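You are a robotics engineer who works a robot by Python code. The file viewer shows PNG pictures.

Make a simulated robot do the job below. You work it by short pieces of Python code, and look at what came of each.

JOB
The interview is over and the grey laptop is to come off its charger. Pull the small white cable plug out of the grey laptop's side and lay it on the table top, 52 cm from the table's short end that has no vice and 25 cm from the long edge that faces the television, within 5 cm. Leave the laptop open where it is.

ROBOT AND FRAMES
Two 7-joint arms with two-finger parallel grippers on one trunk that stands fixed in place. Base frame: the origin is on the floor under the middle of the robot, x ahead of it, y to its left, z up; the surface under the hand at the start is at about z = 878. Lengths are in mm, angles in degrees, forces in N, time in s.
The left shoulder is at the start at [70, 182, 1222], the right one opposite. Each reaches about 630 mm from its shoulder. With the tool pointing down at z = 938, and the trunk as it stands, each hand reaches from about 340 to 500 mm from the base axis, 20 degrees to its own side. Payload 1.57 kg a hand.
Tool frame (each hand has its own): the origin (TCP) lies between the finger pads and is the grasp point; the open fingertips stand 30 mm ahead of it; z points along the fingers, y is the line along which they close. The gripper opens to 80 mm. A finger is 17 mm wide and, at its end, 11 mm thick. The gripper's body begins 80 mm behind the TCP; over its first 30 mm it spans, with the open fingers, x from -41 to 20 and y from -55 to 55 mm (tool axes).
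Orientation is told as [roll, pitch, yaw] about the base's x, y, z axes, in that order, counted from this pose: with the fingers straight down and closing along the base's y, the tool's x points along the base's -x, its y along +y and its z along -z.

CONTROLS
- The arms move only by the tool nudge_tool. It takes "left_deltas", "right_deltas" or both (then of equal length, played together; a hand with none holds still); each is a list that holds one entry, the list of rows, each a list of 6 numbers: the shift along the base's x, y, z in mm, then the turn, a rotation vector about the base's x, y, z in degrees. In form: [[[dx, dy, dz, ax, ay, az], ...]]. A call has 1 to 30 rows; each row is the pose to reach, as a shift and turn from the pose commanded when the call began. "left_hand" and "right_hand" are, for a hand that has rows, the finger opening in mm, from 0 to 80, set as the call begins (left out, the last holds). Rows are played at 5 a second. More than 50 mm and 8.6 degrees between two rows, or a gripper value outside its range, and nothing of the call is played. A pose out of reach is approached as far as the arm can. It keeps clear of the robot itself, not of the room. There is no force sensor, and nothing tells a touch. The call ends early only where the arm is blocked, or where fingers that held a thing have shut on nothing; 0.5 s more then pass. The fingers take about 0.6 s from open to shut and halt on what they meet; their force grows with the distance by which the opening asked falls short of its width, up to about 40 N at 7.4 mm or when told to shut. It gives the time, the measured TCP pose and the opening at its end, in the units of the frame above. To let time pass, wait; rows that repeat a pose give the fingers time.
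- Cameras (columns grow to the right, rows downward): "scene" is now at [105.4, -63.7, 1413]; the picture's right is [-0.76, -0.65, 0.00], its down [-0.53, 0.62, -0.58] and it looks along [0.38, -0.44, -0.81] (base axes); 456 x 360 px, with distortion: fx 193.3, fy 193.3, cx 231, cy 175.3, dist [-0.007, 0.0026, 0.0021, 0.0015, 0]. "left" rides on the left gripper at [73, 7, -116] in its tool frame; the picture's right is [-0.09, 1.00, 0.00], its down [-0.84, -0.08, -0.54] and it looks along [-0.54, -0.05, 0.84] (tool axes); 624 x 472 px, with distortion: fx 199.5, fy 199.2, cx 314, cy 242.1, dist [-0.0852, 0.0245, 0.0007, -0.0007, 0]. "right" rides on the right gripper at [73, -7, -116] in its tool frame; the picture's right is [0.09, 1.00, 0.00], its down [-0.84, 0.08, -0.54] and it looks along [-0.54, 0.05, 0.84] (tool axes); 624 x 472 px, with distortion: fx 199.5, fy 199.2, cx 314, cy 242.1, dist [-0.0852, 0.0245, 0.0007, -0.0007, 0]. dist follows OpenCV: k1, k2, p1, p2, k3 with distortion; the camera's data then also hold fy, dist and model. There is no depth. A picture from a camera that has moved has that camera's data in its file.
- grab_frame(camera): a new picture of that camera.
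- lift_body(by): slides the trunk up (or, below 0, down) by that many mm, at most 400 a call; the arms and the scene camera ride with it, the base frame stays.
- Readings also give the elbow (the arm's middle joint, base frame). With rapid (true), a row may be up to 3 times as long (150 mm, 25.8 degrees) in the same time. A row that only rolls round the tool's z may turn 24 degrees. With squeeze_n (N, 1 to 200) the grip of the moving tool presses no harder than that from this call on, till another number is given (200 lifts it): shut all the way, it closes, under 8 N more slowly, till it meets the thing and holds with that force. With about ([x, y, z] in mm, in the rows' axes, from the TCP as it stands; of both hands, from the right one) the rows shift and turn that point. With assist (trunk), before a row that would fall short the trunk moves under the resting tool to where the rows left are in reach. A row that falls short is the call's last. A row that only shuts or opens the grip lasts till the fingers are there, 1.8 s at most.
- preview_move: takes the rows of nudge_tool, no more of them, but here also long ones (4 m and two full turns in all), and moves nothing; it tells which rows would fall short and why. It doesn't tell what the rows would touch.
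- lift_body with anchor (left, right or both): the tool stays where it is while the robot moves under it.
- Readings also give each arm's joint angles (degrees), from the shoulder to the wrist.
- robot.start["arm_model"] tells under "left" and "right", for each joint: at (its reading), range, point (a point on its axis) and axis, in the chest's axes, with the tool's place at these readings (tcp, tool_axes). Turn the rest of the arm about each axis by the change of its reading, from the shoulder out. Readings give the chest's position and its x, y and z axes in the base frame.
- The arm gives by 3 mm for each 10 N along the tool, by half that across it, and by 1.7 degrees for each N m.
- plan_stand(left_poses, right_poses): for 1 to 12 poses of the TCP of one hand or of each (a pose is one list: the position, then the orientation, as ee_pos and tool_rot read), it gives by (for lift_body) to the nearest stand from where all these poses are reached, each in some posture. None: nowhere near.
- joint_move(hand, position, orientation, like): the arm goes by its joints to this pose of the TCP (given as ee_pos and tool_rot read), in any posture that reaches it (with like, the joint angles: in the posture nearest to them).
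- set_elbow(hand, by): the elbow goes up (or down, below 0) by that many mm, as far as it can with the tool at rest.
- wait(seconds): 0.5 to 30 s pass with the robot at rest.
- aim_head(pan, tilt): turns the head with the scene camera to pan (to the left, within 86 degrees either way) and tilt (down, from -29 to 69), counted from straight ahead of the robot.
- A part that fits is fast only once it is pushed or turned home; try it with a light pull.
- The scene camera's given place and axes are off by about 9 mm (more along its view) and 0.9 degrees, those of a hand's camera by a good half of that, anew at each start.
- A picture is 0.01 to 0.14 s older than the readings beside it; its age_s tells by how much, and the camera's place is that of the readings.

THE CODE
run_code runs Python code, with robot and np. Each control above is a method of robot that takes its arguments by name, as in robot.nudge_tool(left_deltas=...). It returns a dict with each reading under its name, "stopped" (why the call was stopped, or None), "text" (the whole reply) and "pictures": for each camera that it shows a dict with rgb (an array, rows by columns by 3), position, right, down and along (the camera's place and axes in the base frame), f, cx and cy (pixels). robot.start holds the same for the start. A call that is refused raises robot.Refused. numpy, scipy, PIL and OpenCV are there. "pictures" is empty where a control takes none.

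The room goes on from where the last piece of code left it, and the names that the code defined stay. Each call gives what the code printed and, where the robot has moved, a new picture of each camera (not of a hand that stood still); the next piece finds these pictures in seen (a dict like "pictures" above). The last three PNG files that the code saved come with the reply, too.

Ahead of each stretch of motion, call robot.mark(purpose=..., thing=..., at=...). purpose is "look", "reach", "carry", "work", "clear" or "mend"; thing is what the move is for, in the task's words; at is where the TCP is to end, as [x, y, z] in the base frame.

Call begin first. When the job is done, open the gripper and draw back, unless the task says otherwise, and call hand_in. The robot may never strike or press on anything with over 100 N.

Request:
begin()

```text
The code runs in /workdir/runs/start0.
time: 0.0
left_ee_pos: [274.9, -49.7, 1062.8]
left_tool_rot: [0.0, 0.1, 0.0]
left_grip_width: 79.8
left_joint angles: [96.0, -1.8, -82.4, 97.7, -83.1, 96.4, -79.7]
left_elbow: [284.4, 152.8, 1247.9]
right_ee_pos: [160.4, -453.2, 1168.0]
right_tool_rot: [0.1, 0.1, 0.0]
right_grip_width: 80.0
right_joint angles: [127.1, 15.9, 71.2, 92.4, 54.3, 94.4, 64.3]
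right_elbow: [229.5, -264.1, 1348.3]
trunk travel left (down, up): [-859.0, 81.0]
chest position: [2.7, -2.4, 1222.6]
chest axes: [[1.0, -0.0002, -0.002], [0.0002, 1.0, 0.0021], [0.002, -0.0021, 1.0]]
head pan, tilt: [-49.2, 54.3]
at 0 s; pictures: scene, right, left
```

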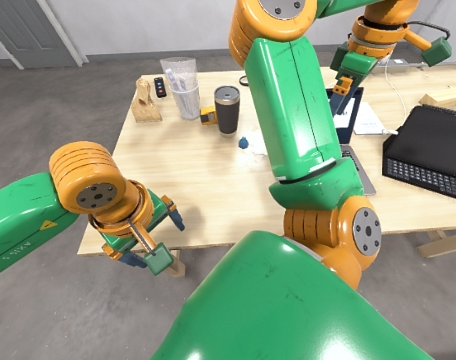

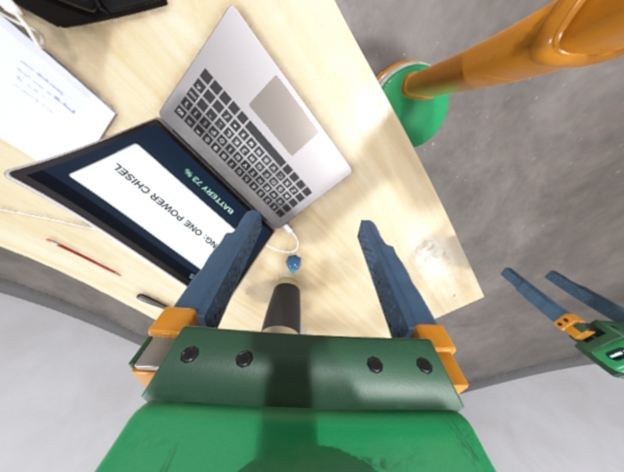

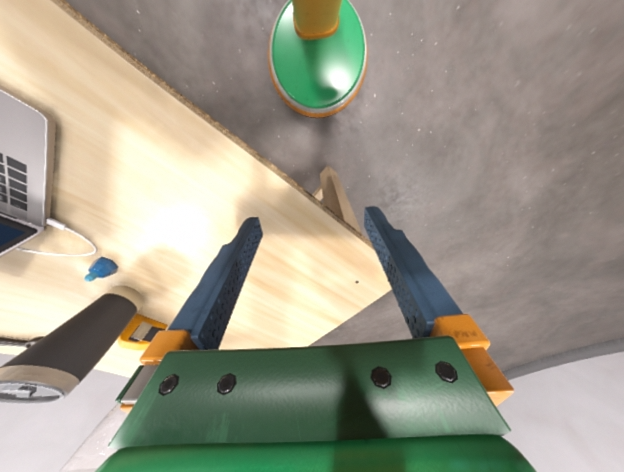

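```python
import cv2, json
from PIL import Image
s=robot.start
for k,v in s.items():
    if k not in('pictures','text'): print(k,v)
for c,p in s['pictures'].items():
    print(c,{k:v for k,v in p.items() if k!='rgb'})
def save(p,name,scale=2,box=None):
    im=p['rgb'] if isinstance(p,dict) else p
    if box: im=im[box[1]:box[3],box[0]:box[2]]
    Image.fromarray(cv2.resize(im,None,fx=scale,fy=scale,interpolation=cv2.INTER_CUBIC)).save(name)
P0=s['pictures']
save(P0['scene'],'a.png',3);save(P0['right'],'b.png',2.5);save(P0['left'],'c.png',2.5)
```

```text
stopped None
time 0.0
left_ee_pos [274.9, -49.7, 1062.8]
left_tool_rot [0.0, 0.1, 0.0]
left_grip_width 79.8
left_joint angles [96.0, -1.8, -82.4, 97.7, -83.1, 96.4, -79.7]
left_elbow [284.4, 152.8, 1247.9]
right_ee_pos [160.4, -453.2, 1168.0]
right_tool_rot [0.1, 0.1, 0.0]
right_grip_width 80.0
right_joint angles [127.1, 15.9, 71.2, 92.4, 54.3, 94.4, 64.3]
right_elbow [229.5, -264.1, 1348.3]
trunk travel left (down, up) [-859.0, 81.0]
chest position [2.7, -2.4, 1222.6]
chest axes [[1.0, -0.0002, -0.002], [0.0002, 1.0, 0.0021], [0.002, -0.0021, 1.0]]
head pan, tilt [-49.2, 54.3]
arm_model {'left': {'at': [95.98, -1.8, -82.44, 97.69, -83.13, 96.4, -79.68], 'range': [[-66.0, 170.0], [-23.0, 147.0], [-147.0, 147.0], [2.0, 144.0], [-164.0, 164.0], [-115.0, 115.0], [-172.0, 172.0]], 'point': [[67.5, 132.3, -0.3], [67.5, 184.5, -0.4], [132.6, 182.5, 6.5], [283.6, 155.5, 25.6], [294.0, 88.8, 35.7], [269.7, -45.2, 51.4], [269.9, -45.4, -3.6]], 'axis': [[0.0, -1.0, 0.0021], [-0.1061, 0.002, 0.9943], [-0.9939, 0.0312, -0.1061], [0.1011, -0.1335, -0.9859], [0.1776, 0.9775, -0.1141], [0.984, -0.1783, 0.0037], [-0.0032, 0.0033, 1.0]], 'slides': [False, False, False, False, False, False, False], 'tcp': [270.4, -45.9, -158.6], 'tool_axes':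 [[-1.0, -0.0008, -0.0032], [-0.0008, 1.0, -0.0033], [0.0032, -0.0033, -1.0]]}, 'right': {'at': [127.07, 15.86, 71.2, 92.4, 54.26, 94.37, 64.28], 'range': [[-66.0, 170.0], [-23.0, 147.0], [-147.0, 147.0], [2.0, 144.0], [-164.0, 164.0], [-115.0, 115.0], [-172.0, 172.0]], 'point': [[67.5, -127.3, 0.2], [67.5, -179.5, 0.3], [117.7, -197.4, 38.4], [225.9, -259.3, 129.7], [214.8, -324.2, 147.8], [155.5, -447.4, 158.5], [155.6, -447.5, 103.5]], 'axis': [[0.0, -1.0, 0.0021], [0.6044, -0.0016, -0.7967], [0.7664, -0.2722, 0.5819], [0.5019, -0.3117, -0.8068], [-0.4327, -0.8982, 0.0778], [0.901, -0.4337, 0.0042], [0.0031, -0.0032, -1.0]], 'slides': [False, False, False, False, False, False, False], 'tcp': [156.1, -448.0, -51.5], 'tool_axes': [[-1.0, -0.0002, -0.0031], [-0.0002, 1.0, -0.0032], [0.0031, -0.0032, -1.0]]}}
scene {'position': array([ 105.4,  -63.7, 1413. ]), 'right': array([-7.567e-01, -6.538e-01,  2.000e-04]), 'down': array([-0.5322,  0.6158, -0.581 ]), 'along': array([ 0.3798, -0.4398, -0.8139]), 'f': 193.3, 'cx': 231.0, 'cy': 175.3, 'fy': 193.3, 'dist': array([-0.007 ,  0.0026,  0.0021,  0.0015,  0.    ]), 'model': 'radial', 'age_s': 0.045}
right {'position': array([  88.1, -460.2, 1284. ]), 'right': array([-9.120e-02,  9.958e-01,  1.000e-04]), 'down': array([0.837 , 0.0766, 0.5419]), 'along': array([ 0.5396,  0.0495, -0.8405]), 'f': 199.5, 'cx': 314.0, 'cy': 242.1, 'fy': 199.2, 'dist': array([-0.0852,  0.0245,  0.0007, -0.0007,  0.    ]), 'model': 'radial', 'age_s': 0.017}
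left {'position': array([ 201.1,  -43.6, 1178.1]), 'right': array([ 0.0906,  0.9959, -0.0013]), 'down': array([ 0.8364, -0.0754,  0.5428]), 'along': array([ 0.5405, -0.0503, -0.8398]), 'f': 199.5, 'cx': 314.0, 'cy': 242.1, 'fy': 199.2, 'dist': array([-0.0852,  0.0245,  0.0007, -0.0007,  0.    ]), 'model': 'radial', 'age_s': 0.029}
at 0 s; pictures: a.png, b.png, c.png
```

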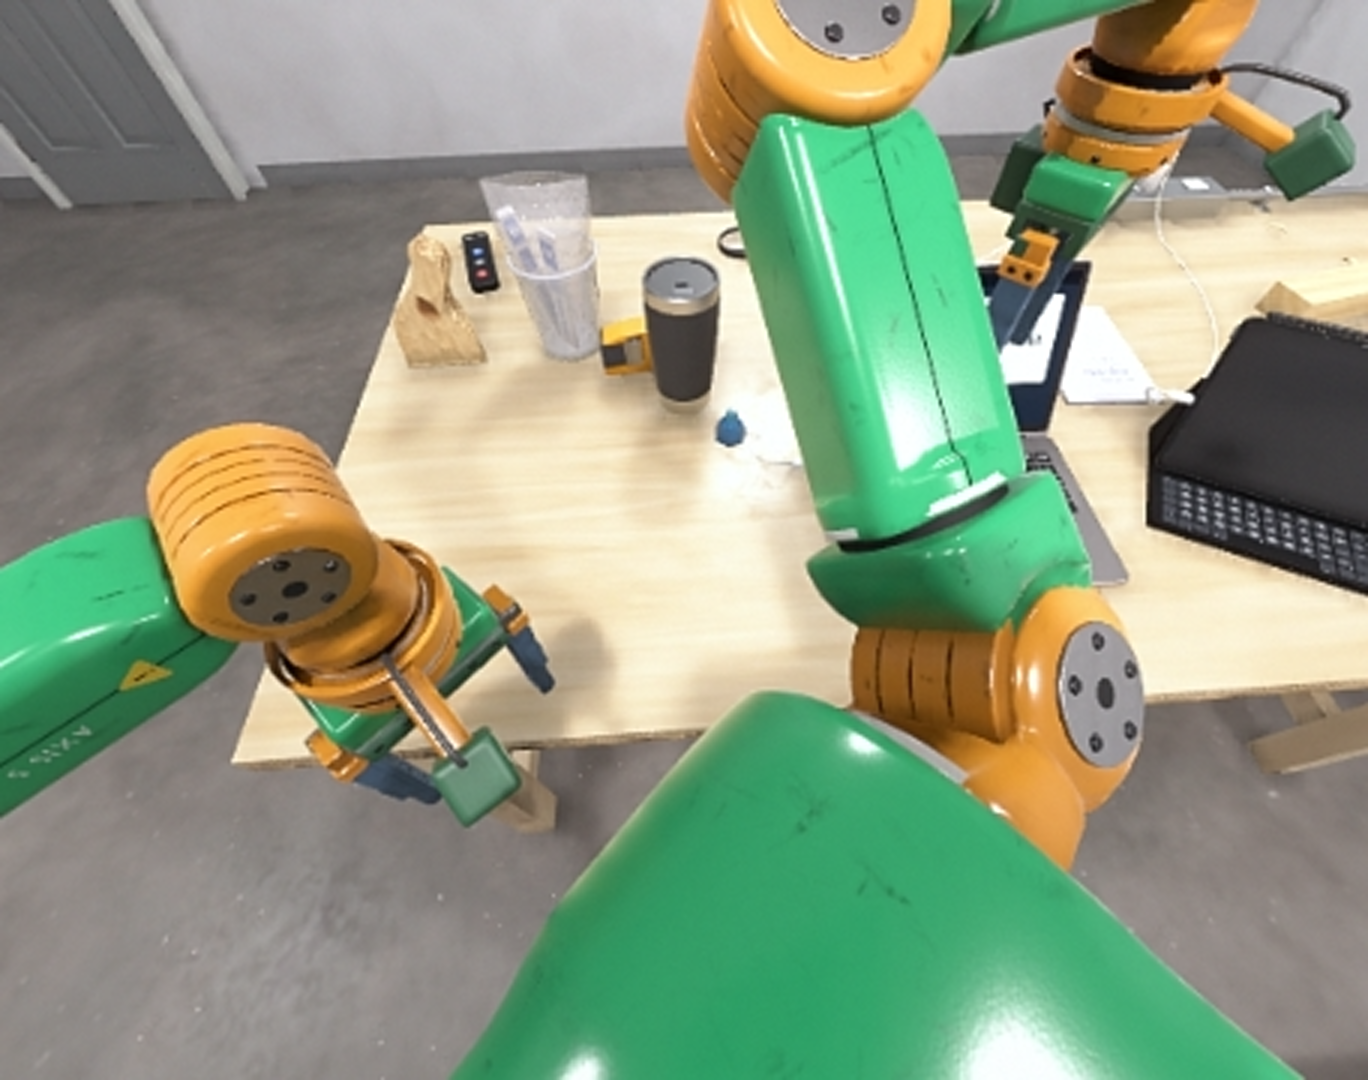

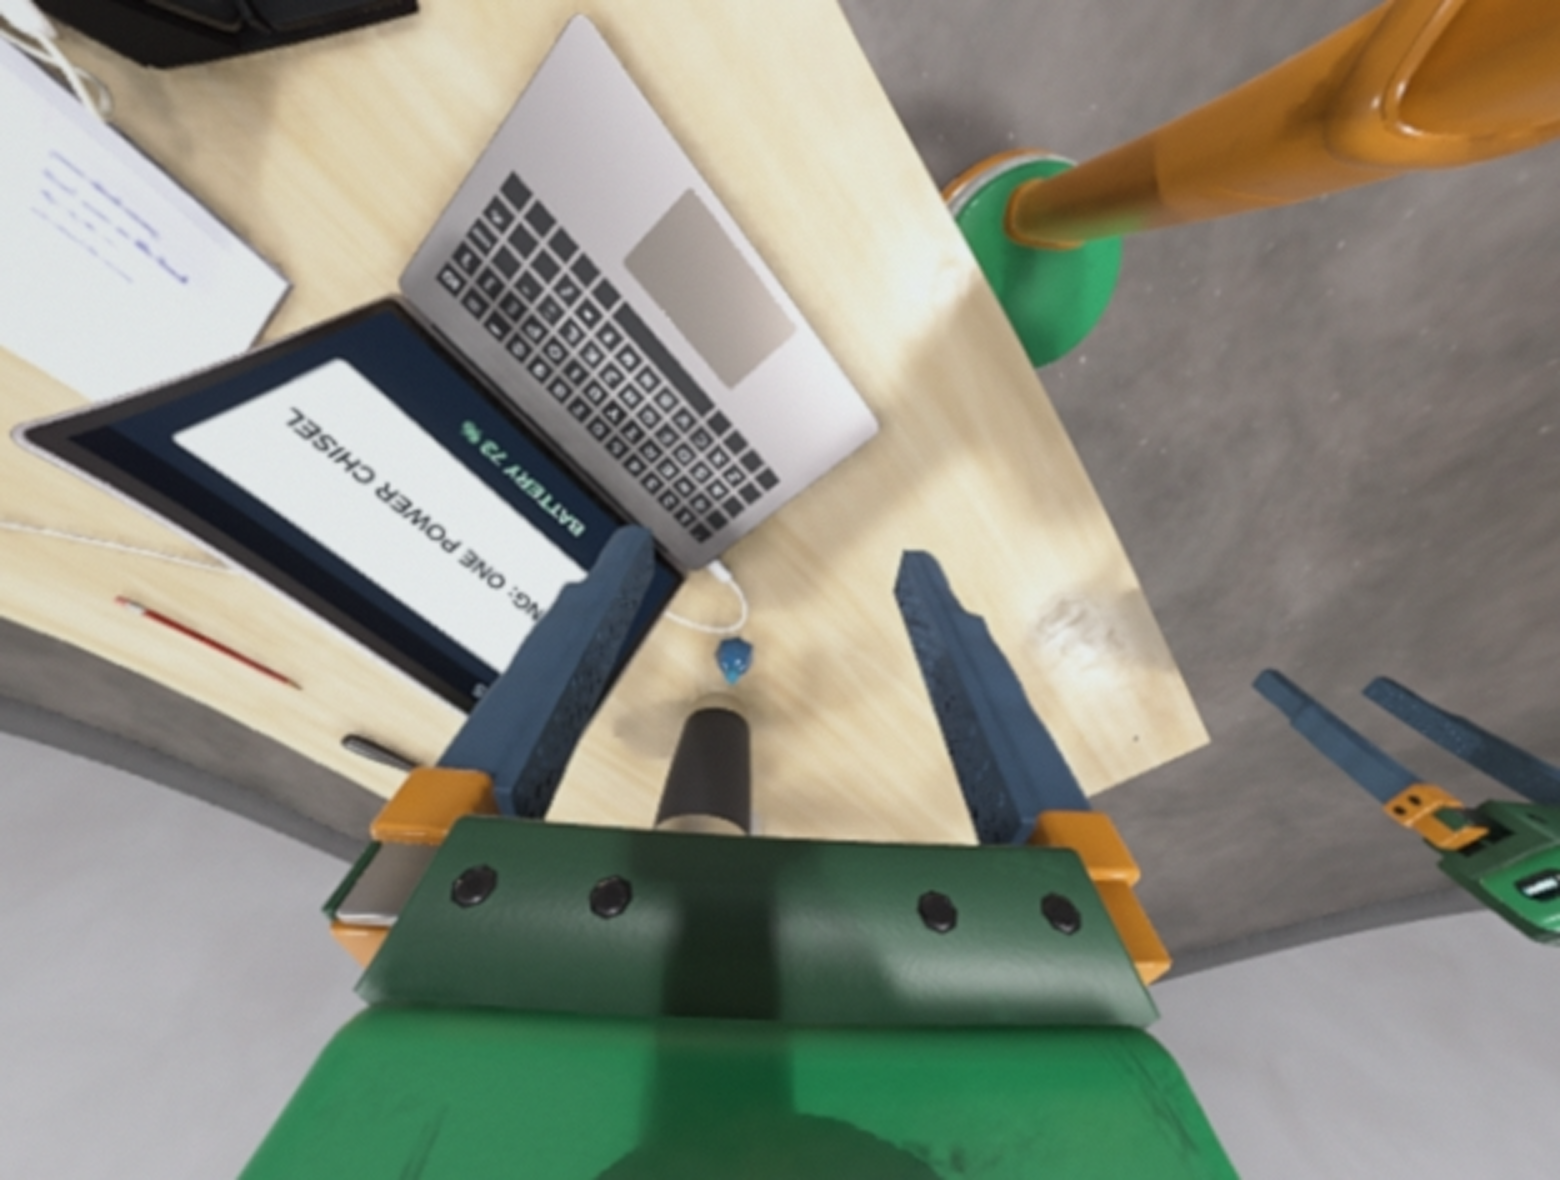

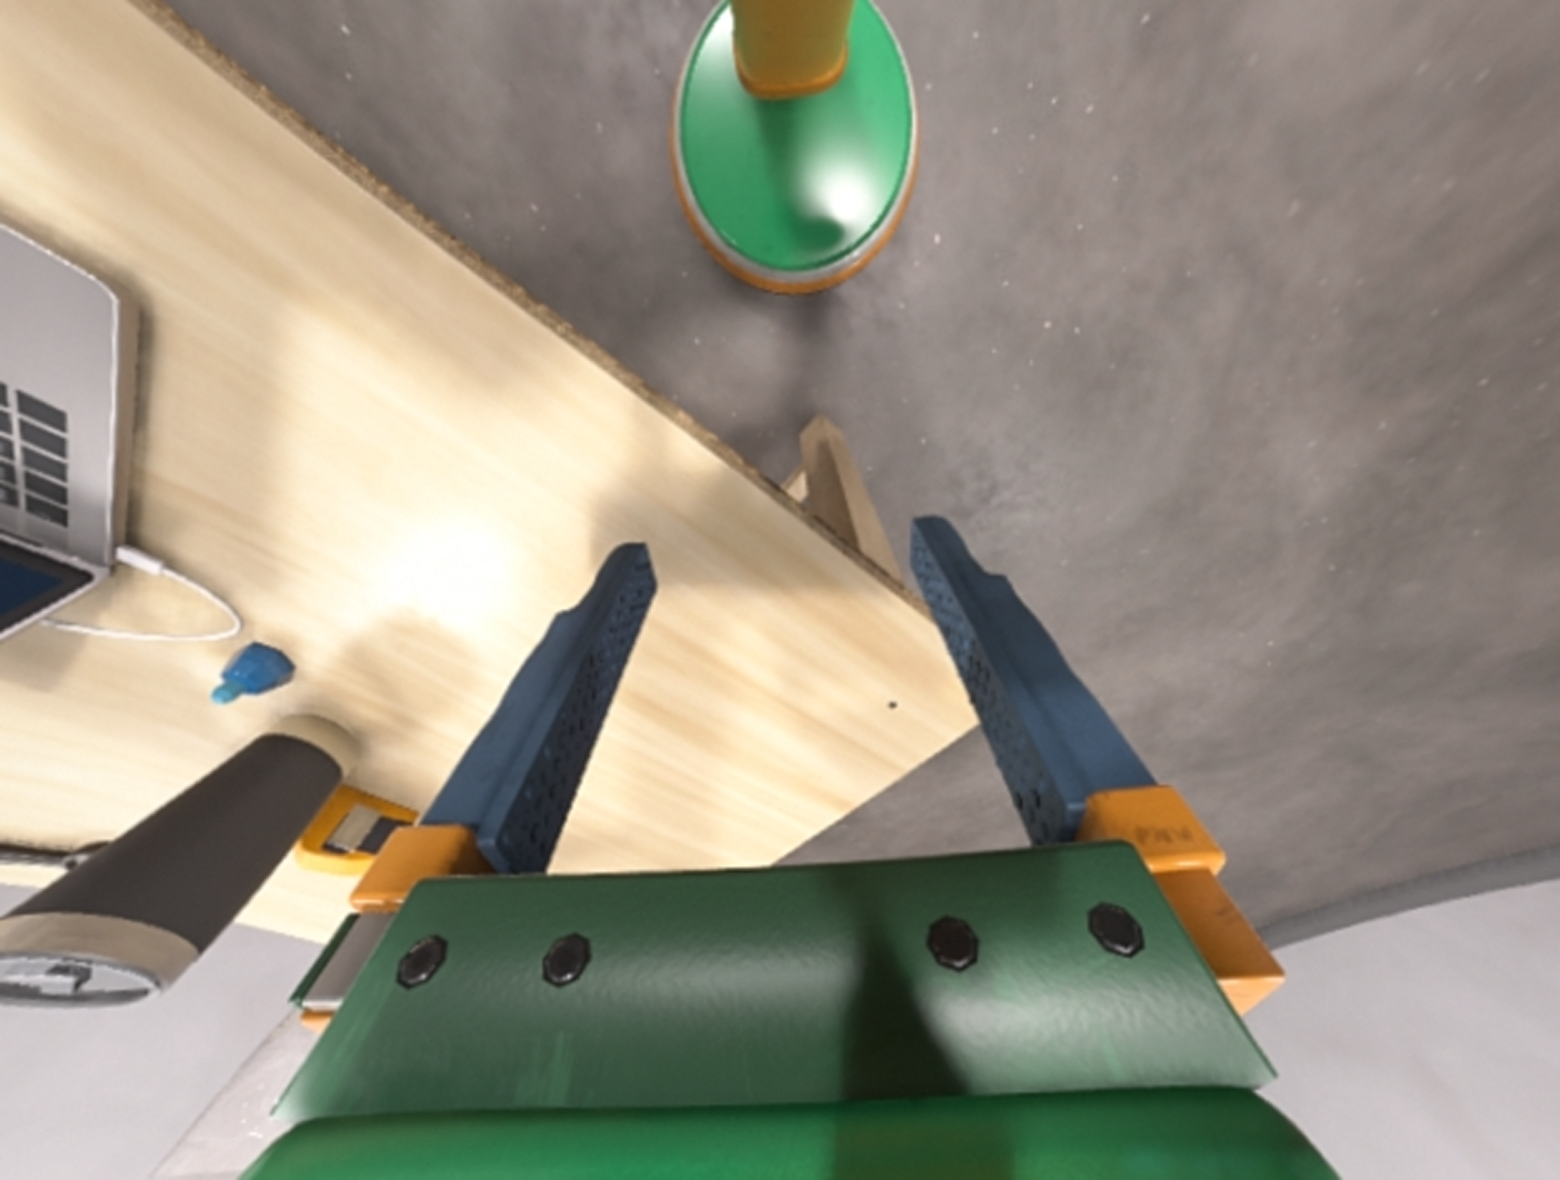

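```python
def Kof(p): return np.array([[p['f'],0,p['cx']],[0,p['fy'],p['cy']],[0,0,1.]])
def Rof(p): return np.array([p['right'],p['down'],p['along']]).T
def ray(p,u,v):
    x=cv2.undistortPointsIter(np.array([[[u,v]]],float),Kof(p),np.array(p['dist']),None,None,(3,100,1e-9))[0,0]
    d=Rof(p)@np.array([x[0],x[1],1]);return np.array(p['position'],float),d/np.linalg.norm(d)
def hit(p,u,v,z=878):
    o,d=ray(p,u,v);return o+d*(z-o[2])/d[2]
def proj(p,X):
    X=np.atleast_2d(np.array(X,float));c=(X-p['position'])@Rof(p)
    return cv2.projectPoints(c,np.zeros(3),np.zeros(3),Kof(p),np.array(p['dist']))[0][:,0]
def tri(*obs):
    A=np.zeros((3,3));b=np.zeros(3);R=[]
    for p,u,v in obs:
        o,d=ray(p,u,v);M=np.eye(3)-np.outer(d,d);A+=M;b+=M@o;R.append((o,M))
    X=np.linalg.solve(A,b);return X.round(1),[round(np.linalg.norm(M@(X-o)),1) for o,M in R]
def ortho(p,x0,x1,y0,y1,z=878,res=1.0):
    # image: up=+x, left=+y
    xs=np.arange(x1,x0,-res);ys=np.arange(y1,y0,-res)
    X,Y=np.meshgrid(xs,ys,indexing='ij');pts=np.stack([X.ravel(),Y.ravel(),np.full(X.size,z)],1)
    c=(pts-p['position'])@Rof(p);x=c[:,0]/c[:,2];y=c[:,1]/c[:,2];r2=x*x+y*y
    k1,k2,p1,p2,k3=p['dist'];f=1+k1*r2+k2*r2*r2
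    u=p['f']*(x*f+2*p1*x*y+p2*(r2+2*x*x))+p['cx'];v=p['fy']*(y*f+p1*(r2+2*y*y)+2*p2*x*y)+p['cy']
    u[c[:,2]<=0]=-99
    im=cv2.remap(p['rgb'],u.reshape(X.shape).astype('f4'),v.reshape(X.shape).astype('f4'),cv2.INTER_CUBIC)
    im=np.ascontiguousarray(im)
    st=100 if res>=0.5 else 20
    for gx in range(int(np.ceil(x0/st))*st,x1,st):
        r=int((x1-gx)/res);cv2.line(im,(0,r),(15,r),(255,0,0),1);cv2.putText(im,str(gx),(16,r+4),0,0.4,(255,0,0),1)
        for gy in range(int(np.ceil(y0/st))*st,y1,st):
            cv2.circle(im,(int((y1-gy)/res),r),1,(255,0,0),-1)
    for gy in range(int(np.ceil(y0/st))*st,y1,st):
        c_=int((y1-gy)/res);cv2.line(im,(c_,0),(c_,15),(255,0,0),1);cv2.putText(im,str(gy),(c_-12,28),0,0.4,(255,0,0),1)
    return im
L,R_,S=P0['left'],P0['right'],P0['scene']
print('plug root',tri((L,120/2.5,553/2.5),(R_,712/2.5,565/2.5)))
print('plug end',tri((L,163/2.5,568/2.5),(R_,728/2.5,581/2.5)))
print('laptop front corner',tri((L,117/2.5,295/2.5),(R_,878/2.5,425/2.5)))
print('blue',tri((L,225/2.5,693/2.5),(R_,733/2.5,680/2.5),(S,731/3,412/3)))
print('dot',tri((L,892/2.5,705/2.5),(R_,1136/2.5,738/2.5)))
print('corner',tri((S,232/3,762/3),(R_,1210/2.5,742/2.5)))
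for n,(u,v) in dict(c1=(232,762),c2=(426,226),far=(960,200),near=(700,730),near2=(1360,677)).items(): print(n,hit(S,u/3,v/3))
Image.fromarray(ortho(S,-500,1000,-1200,300,res=1.5)).save('a.png')
Image.fromarray(ortho(R_,-300,700,-900,200)).save('b.png')
Image.fromarray(ortho(L,-300,700,-900,200)).save('c.png')
```

```text
plug root (array([ 300.7, -505.3,  895.3]), [np.float64(0.6), np.float64(0.6)])
plug end (array([ 315.8, -490.7,  893.4]), [np.float64(1.6), np.float64(1.6)])
laptop front corner (array([ 167.8, -381.1,  893.1]), [np.float64(1.1), np.float64(1.1)])
blue (array([ 405.8, -481.2,  926.1]), [np.float64(2.6), np.float64(0.8), np.float64(2.4)])
dot (array([507.8,  19.2, 872.2]), [np.float64(1.1), np.float64(1.1)])
corner (array([491.6, 103.1, 888. ]), [np.float64(2.0), np.float64(2.0)])
c1 [496.59180278 106.36570302 878.        ]
c2 [1161.31544836 -542.69600946  878.        ]
far [  470.82210219 -1264.86714117   878.        ]
near [ 201.96817503 -185.16141631  878.        ]
near2 [-242.39520858 -636.73498909  878.        ]
at 0 s; pictures: a.png, b.png, c.png
```

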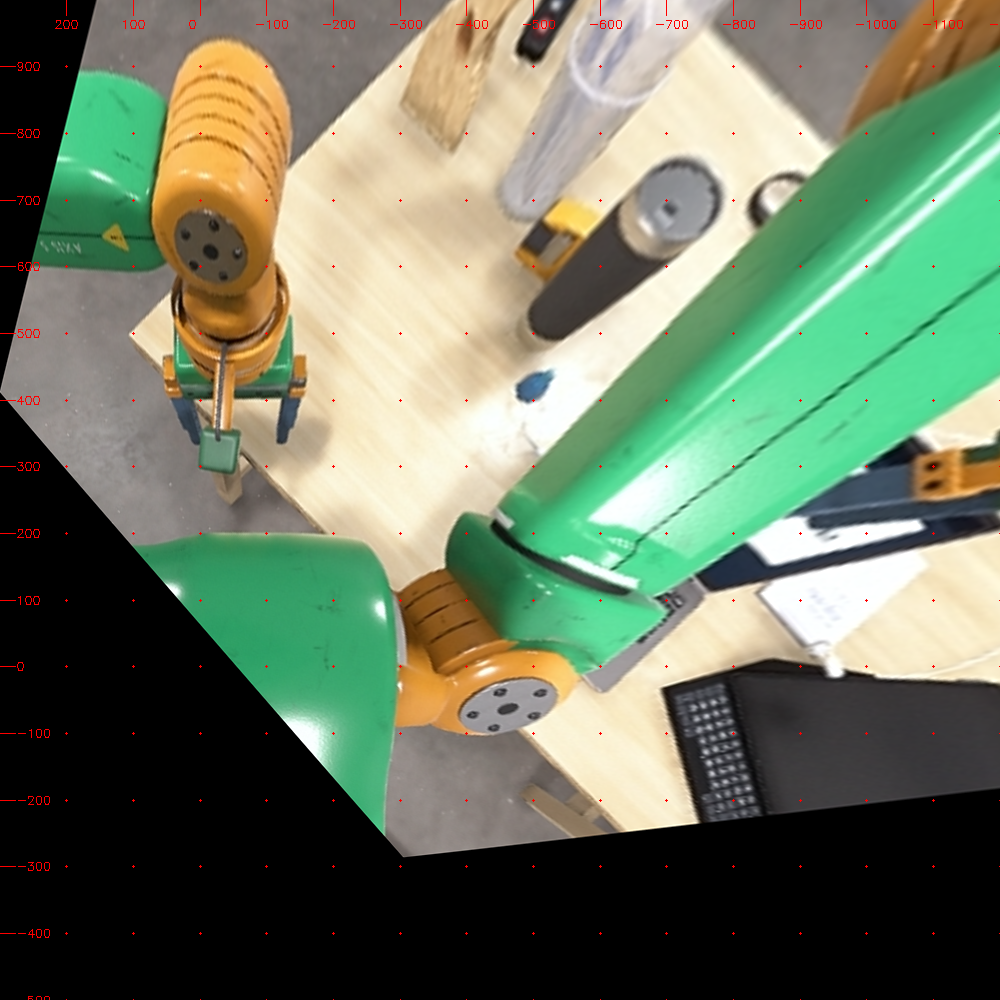

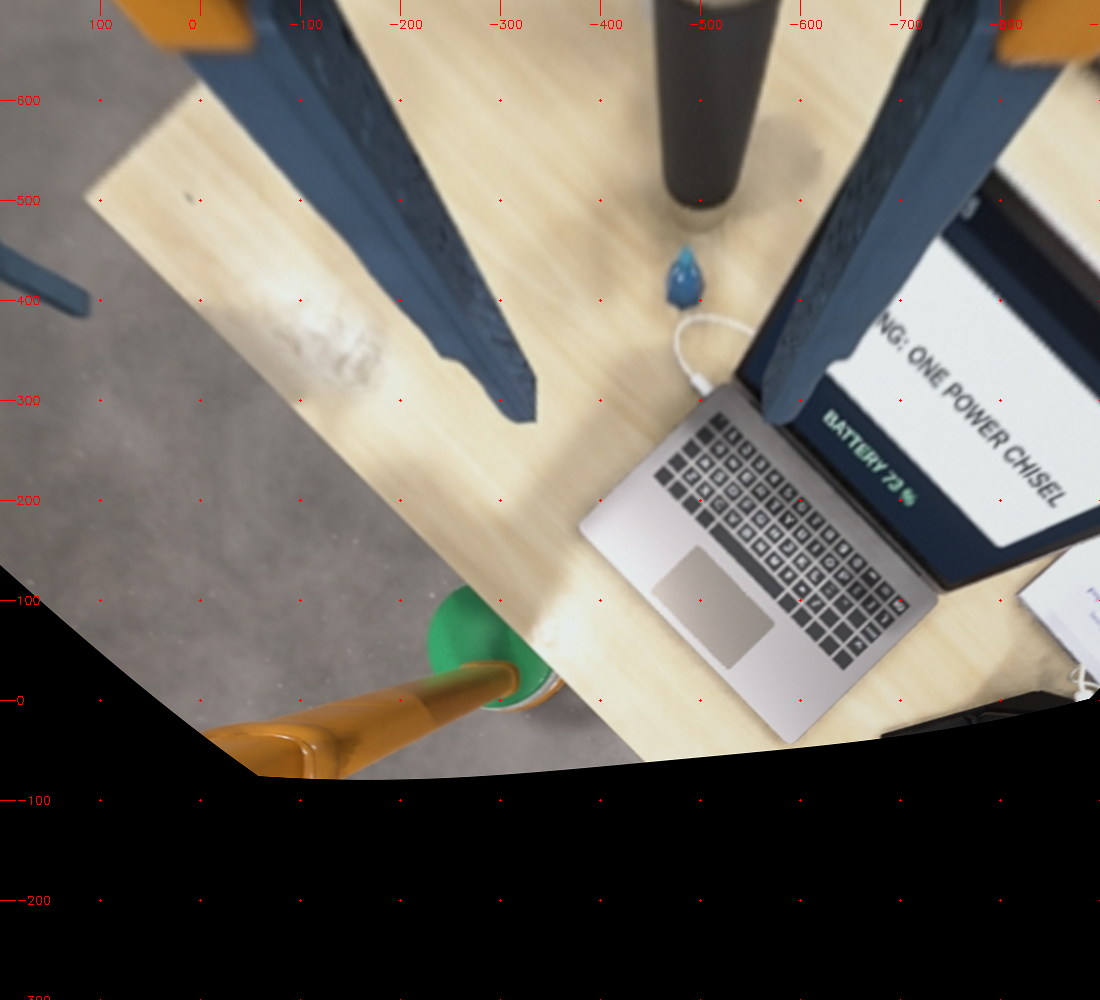

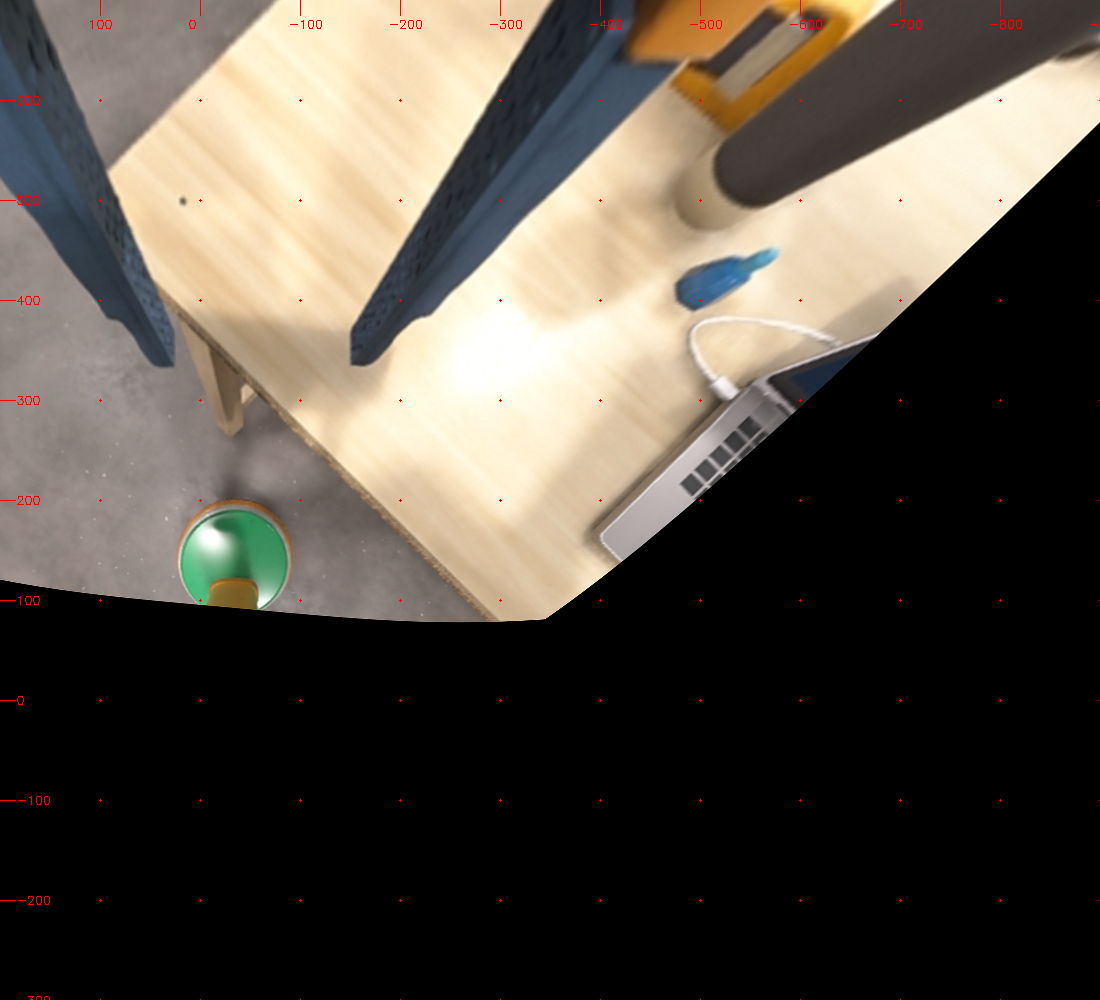

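```python
robot.mark(purpose="look",thing="television and vice",at=[160,-453,1168])
r=robot.aim_head(pan=86,tilt=15)
print(r['text'])
g=robot.grab_frame(camera='scene');S1=g['pictures']['scene'];save(S1,'a.png',2.5)
```

```text
time: 2.6
left_ee_pos: [274.8, -49.3, 1062.6]
left_tool_rot: [0.1, 0.1, 0.0]
left_grip_width: 79.8
left_joint angles: [96.0, -1.8, -82.5, 97.6, -83.1, 96.4, -79.7]
left_elbow: [286.4, 149.4, 1245.4]
right_ee_pos: [160.5, -452.9, 1167.6]
right_tool_rot: [0.1, 0.1, 0.0]
right_grip_width: 80.0
right_joint angles: [127.0, 15.9, 71.3, 92.4, 54.3, 94.4, 64.3]
right_elbow: [229.5, -264.1, 1348.3]
trunk travel left (down, up): [-859.0, 81.0]
chest position: [2.6, -2.1, 1222.6]
chest axes: [[1.0, 0.0, -0.002], [0.0, 1.0, 0.0018], [0.002, -0.0018, 1.0]]
head pan, tilt: [85.9, 15.1]
at 3 s; pictures: scene, a.png
```

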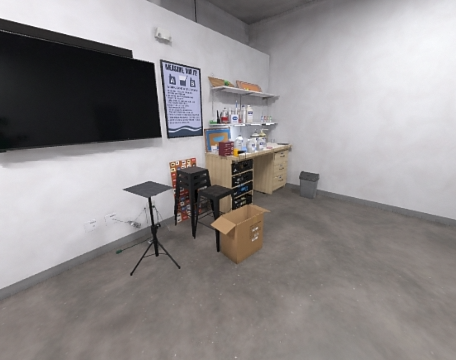

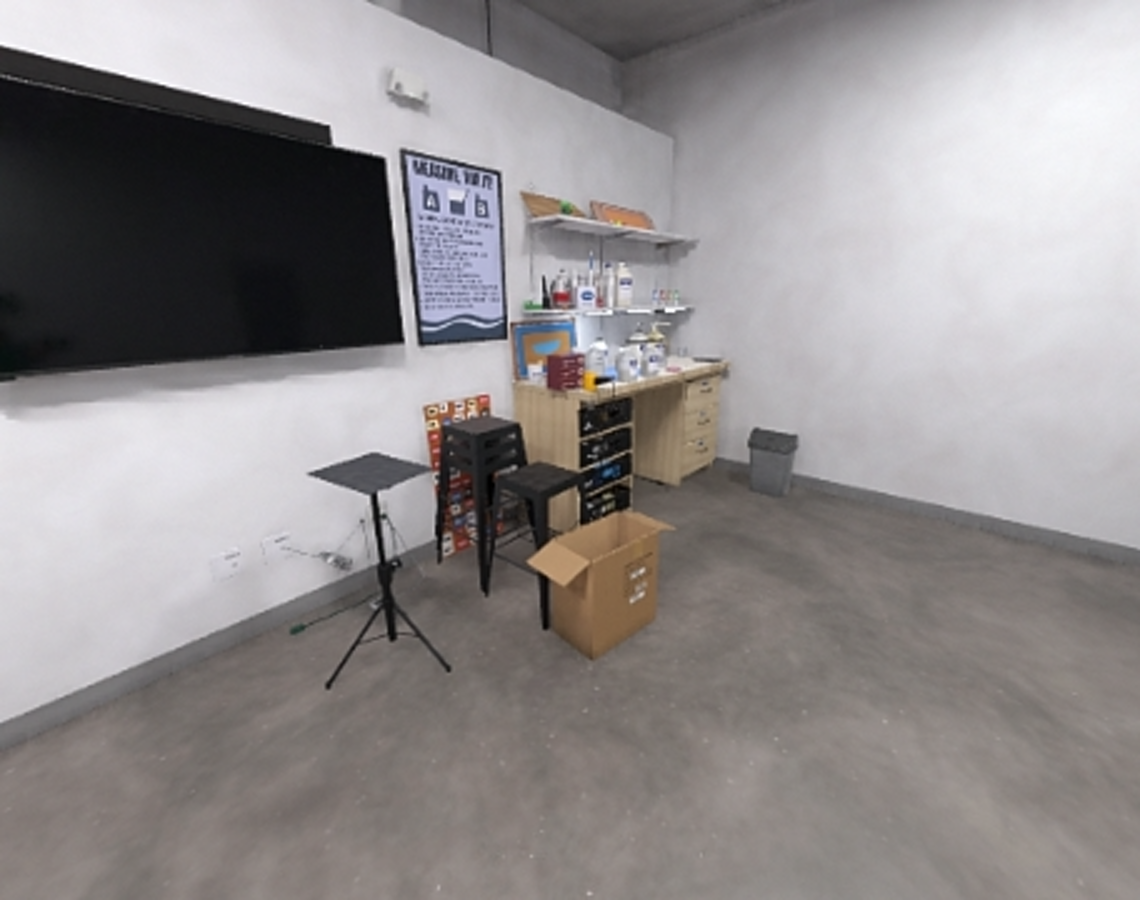

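```python
robot.mark(purpose="look",thing="grey laptop and white cable plug",at=[160,-453,1168])
r=robot.aim_head(pan=-52,tilt=50)
S2=robot.grab_frame(camera='scene')['pictures']['scene'];save(S2,'a.png',3)
U=np.array([1,1,0])/2**.5;V=np.array([1,-1,0])/2**.5
def uv(X): X=np.array(X);return np.array([X@U,X@V,X[2]]).round(1)
X,e=tri((R_,14/2.5,435/2.5),(S,1090/3,261/3));print('screen top',X,e,uv(X))
for n,(u,v) in dict(fl=(880,425),fr=(580,12),br=(398,290),bl=(695,572)).items(): print(n,uv(hit(R_,u/2.5,v/2.5,894)))
save(L,'b.png',8,(0,190,130,300));save(R_,'c.png',10,(250,190,330,280))
print(robot.plan_stand(right_poses=[[311,-495,912,0,0,45],[311,-495,990,0,0,45],[306,-437,910,0,0,45]]))
print(robot.preview_move(right_deltas=[[[150,-42,-178,0,0,45],[150,-42,-256,0,0,45]]])['text'])
```

```text
screen top [ 168.4 -784.5 1074.8] [np.float64(2.6), np.float64(2.6)] [-435.6  673.8 1074.8]
fl [-149.5  387.8  894. ]
fr [-440.4  386.1  894. ]
br [-441.3  587.7  894. ]
bl [-148.6  587.7  894. ]
{'stopped': None, 'text': 'by: None', 'by': None, 'pictures': {}}
every row is in reach
at 5 s; pictures: scene, a.png, b.png, c.png
```

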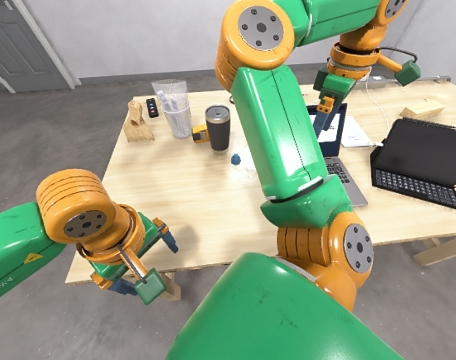

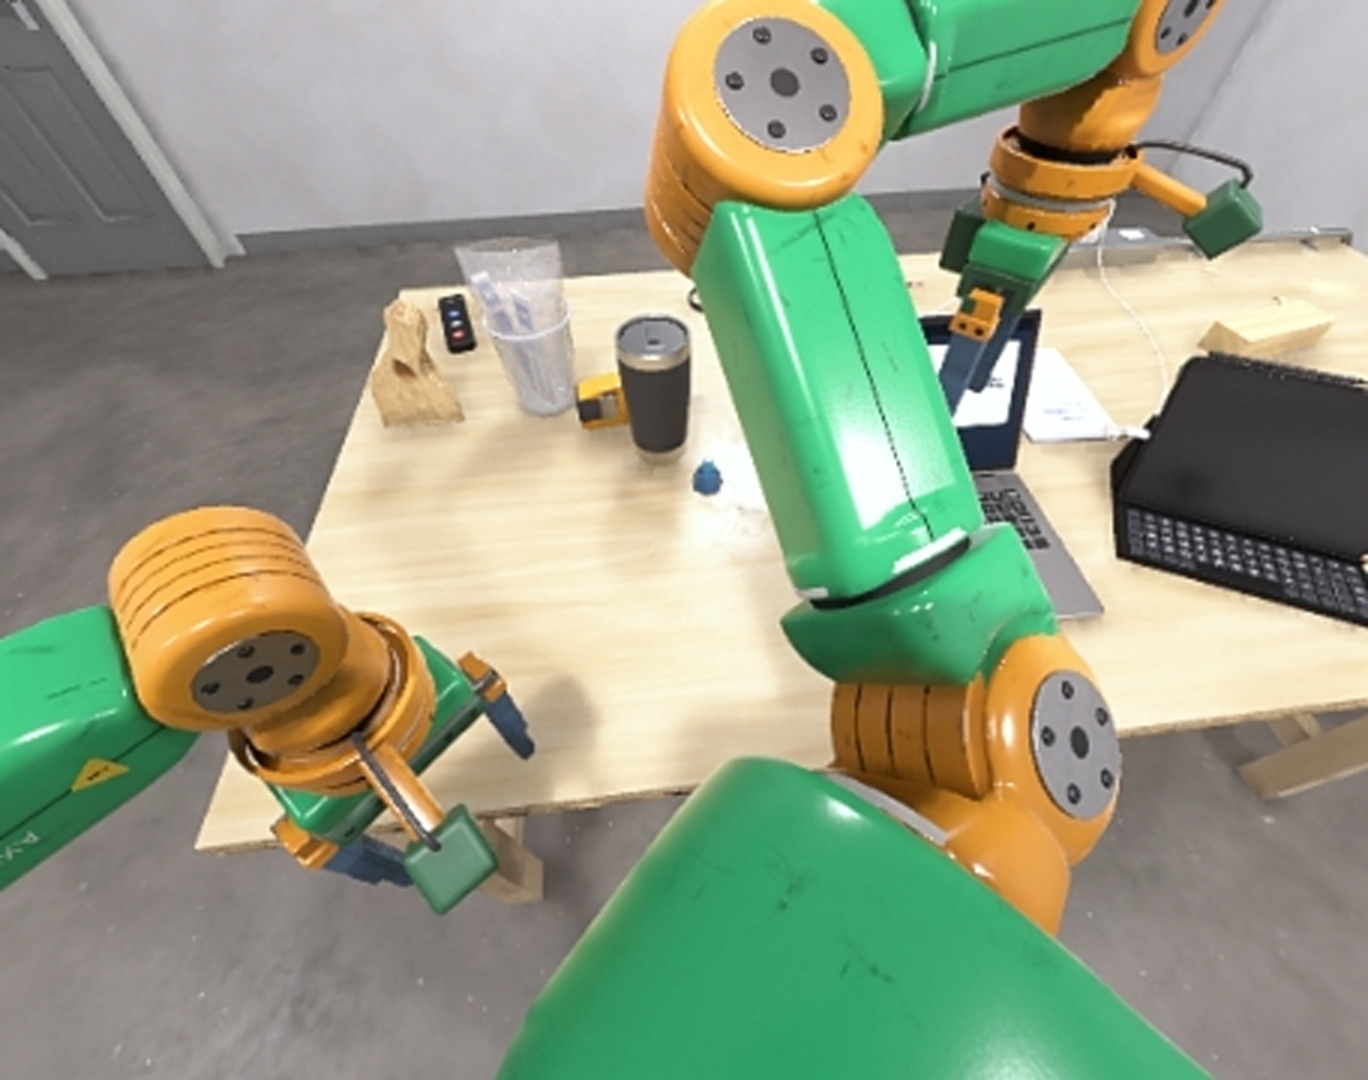

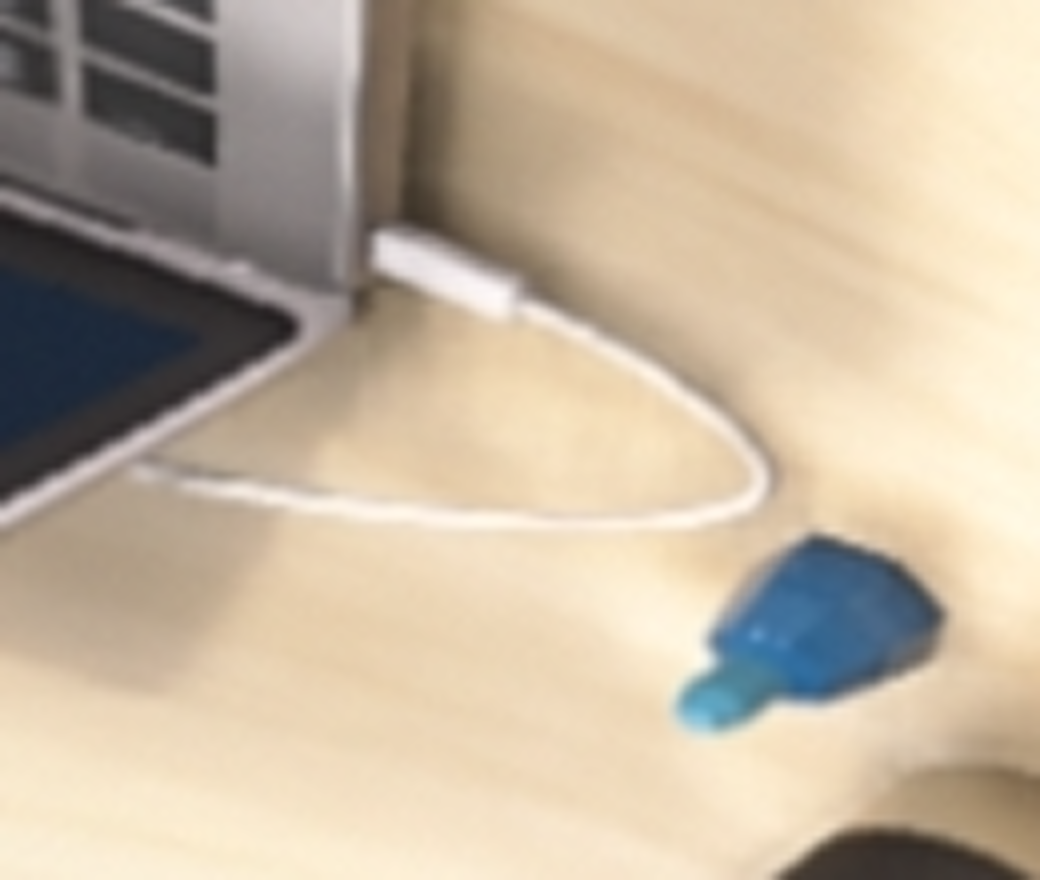

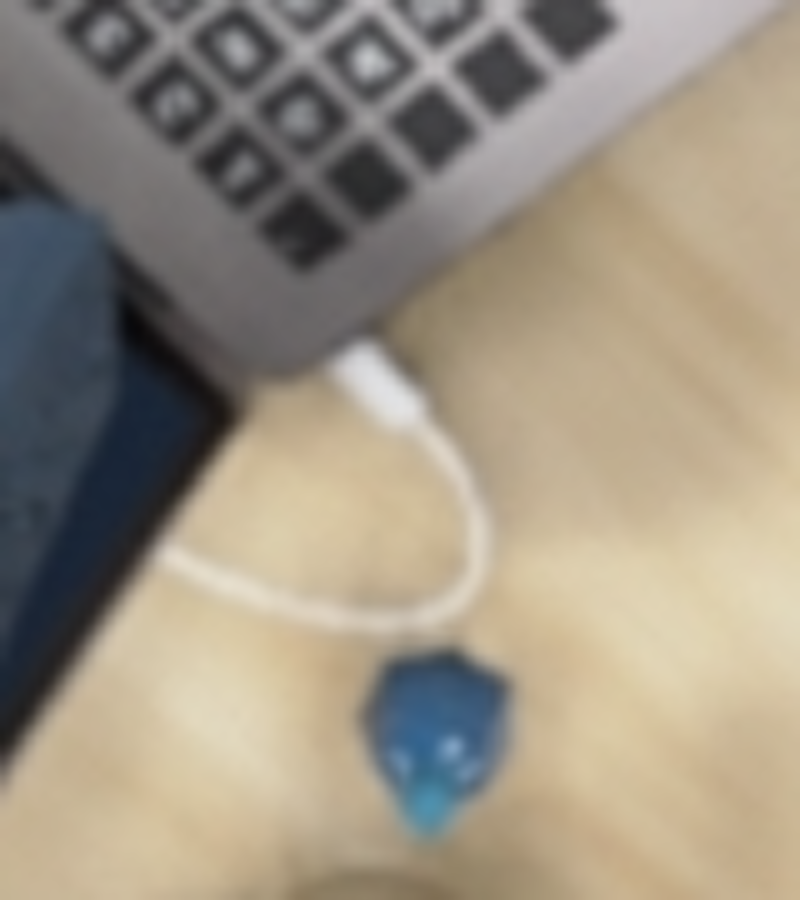

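```python
from scipy.spatial.transform import Rotation as Rot
def RR(rpy): return Rot.from_euler('xyz',rpy,degrees=True)
def xyz(u,v,z): return U*u+V*v+np.array([0,0,z])
ori=[0,12,45]
for P in [xyz(-128,570,912),xyz(-114,570,975),xyz(-90,525,910)]:
    print(P.round(),robot.plan_stand(right_poses=[list(P)+ori])['text'])
rv=RR(ori).as_rotvec(degrees=True)
p0=np.array([160.5,-452.9,1167.6])
for vv in (570,580,590,600):
    print(vv,robot.preview_move(right_deltas=[[list(xyz(-114,vv,975)-p0)+list(rv),list(xyz(-128,vv,910)-p0)+list(rv),list(xyz(-100,vv,910)-p0)+list(rv)]])['text'])
print(tri((L,378/8,190+245/8),(R_,250+34.5,190+35.3)),tri((L,515/8,190+292/8),(R_,250+40.7,190+41.7)))
```

```text
[ 313. -494.  912.] by: -100.0
[ 322. -484.  975.] by: 0.0
[ 308. -435.  910.] by: -100.0
570 every row is in reach
580 every row is in reach
590 every row is in reach
600 right hand would fall short: row 2, 3 (row 2: the arm is stretched; short by 56.0 mm and 0.0 degrees; the last pose is in reach with the trunk moved by -100.0 mm; with assist the robot looks for a place from which the rows are in reach)
(array([ 299.5, -506.1,  894.8]), [np.float64(0.3), np.float64(0.3)]) (array([ 314.5, -491.9,  892.7]), [np.float64(1.5), np.float64(1.5)])
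at 5 s; pictures: scene
```

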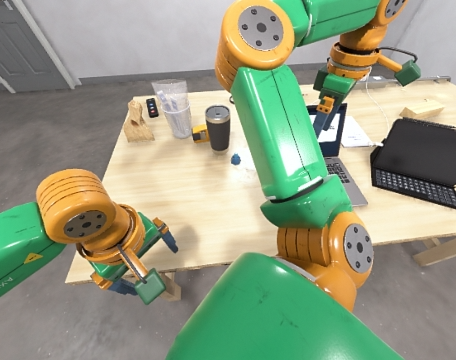

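```python
pre=xyz(-116,568,968)
robot.mark(purpose="reach",thing="small white cable plug",at=[round(float(x)) for x in pre])
r=robot.lift_body(by=-100);print(r['text'])
cur_p=np.array(r['right_ee_pos']);cur_R=RR(r['right_tool_rot'])
def rows_to(p,Rt=None,n=10,ease=True):
    rv=np.zeros(3) if Rt is None else (Rt*cur_R.inv()).as_rotvec(degrees=True)
    ts=np.arange(1,n+1)/n
    if ease: ts=0.5*ts+0.5*(3*ts**2-2*ts**3)
    return [[float(x) for x in np.r_[(p-cur_p)*t,rv*t]] for t in ts]
def go(p,Rt=None,n=10,**kw):
    global cur_p,cur_R
    r=robot.nudge_tool(right_deltas=[rows_to(p,Rt,n)],**kw)
    cur_p=np.array(p,float)
    if Rt is not None: cur_R=Rt
    print(r['stopped'],r['time'],r['right_ee_pos'],uv(r['right_ee_pos']),r['right_tool_rot'],r['right_grip_width'],r['right_joint angles'],r['right_elbow'])
    return r
t=robot.preview_move(right_deltas=[rows_to(pre,RR(ori),10)])['text'];print(t)
if 'every row' in t: r=go(pre,RR(ori),10,right_hand=36)
```

```text
time: 7.0
left_ee_pos: [274.3, -50.6, 963.7]
left_tool_rot: [0.1, 0.1, 0.0]
left_grip_width: 79.8
left_joint angles: [95.9, -1.9, -82.3, 97.5, -83.2, 96.6, -79.8]
left_elbow: [285.3, 152.5, 1144.9]
right_ee_pos: [161.5, -452.0, 1068.9]
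right_tool_rot: [0.1, 0.1, 0.0]
right_grip_width: 80.0
right_joint angles: [127.0, 15.9, 71.4, 92.3, 54.3, 94.3, 64.4]
right_elbow: [229.5, -262.3, 1249.2]
trunk travel left (down, up): [-759.0, 181.0]
chest position: [1.8, -2.8, 1122.7]
chest axes: [[1.0, 0.0, -0.0018], [0.0, 1.0, 0.002], [0.0018, -0.002, 1.0]]
head pan, tilt: [-52.0, 50.0]
every row is in reach
None 9.9 [317.7, -483.5, 969.1] [-117.2  566.5  969.1] [-0.2, 11.6, 44.7] 35.6 [103.9, 15.6, 94.5, 59.3, 64.2, 83.9, 61.5] [269.7, -261.8, 1170.5]
at 10 s; pictures: scene, right, left
```

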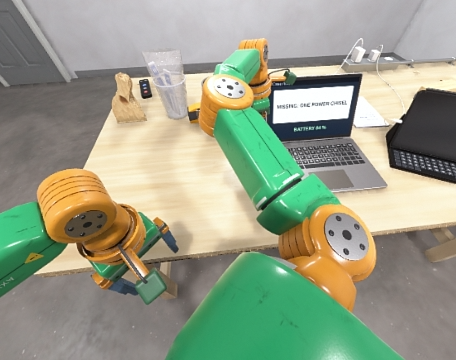

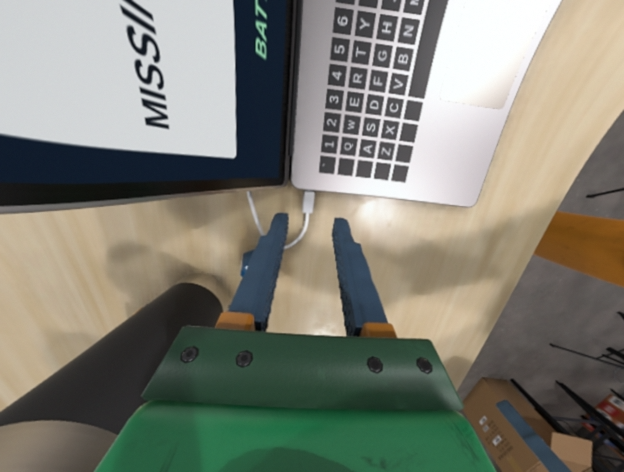

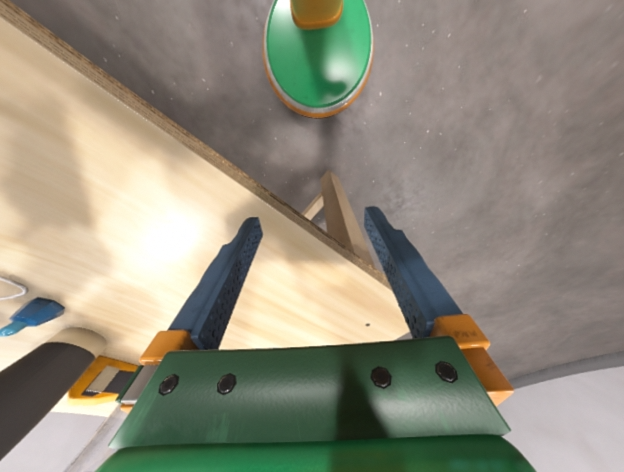

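```python
R1=seen['right'];S3=seen['scene'];L1=seen['left'];r1=r
T0=np.diag([-1.,1,-1])
def tool(r,pts): return np.array(r['right_ee_pos'])+np.atleast_2d(pts)@(RR(r['right_tool_rot']).as_matrix()@T0).T
def crop(p,box,sc,pts=(),name='a.png',n=1):
    im=cv2.resize(p['rgb'][box[1]:box[3],box[0]:box[2]],None,fx=sc,fy=sc,interpolation=cv2.INTER_CUBIC)
    for q in pts:
        cv2.circle(im,(int((q[0]-box[0]+.5)*sc),int((q[1]-box[1]+.5)*sc)),3,(255,0,0),-1)
    Image.fromarray(im).save(name)
w=r['right_grip_width']/2
pts=tool(r,[[x,sg*(w+t),z] for x in(-8.5,8.5) for sg in(-1,1) for t,z in((0,30),(11,30),(0,0),(0,-30))])
crop(R1,(250,160,380,290),9,proj(R1,pts))
pts=tool(robot.start,[[x,sg*(40+t),z] for x in(-8.5,8.5) for sg in(-1,1) for t,z in((0,30),(11,30),(0,0),(0,-30))])
crop(R_,(170,190,450,350),5,proj(R_,pts),'b.png')
save(S3,'c.png',3)
```

```text
at 10 s; pictures: a.png, b.png, c.png
```

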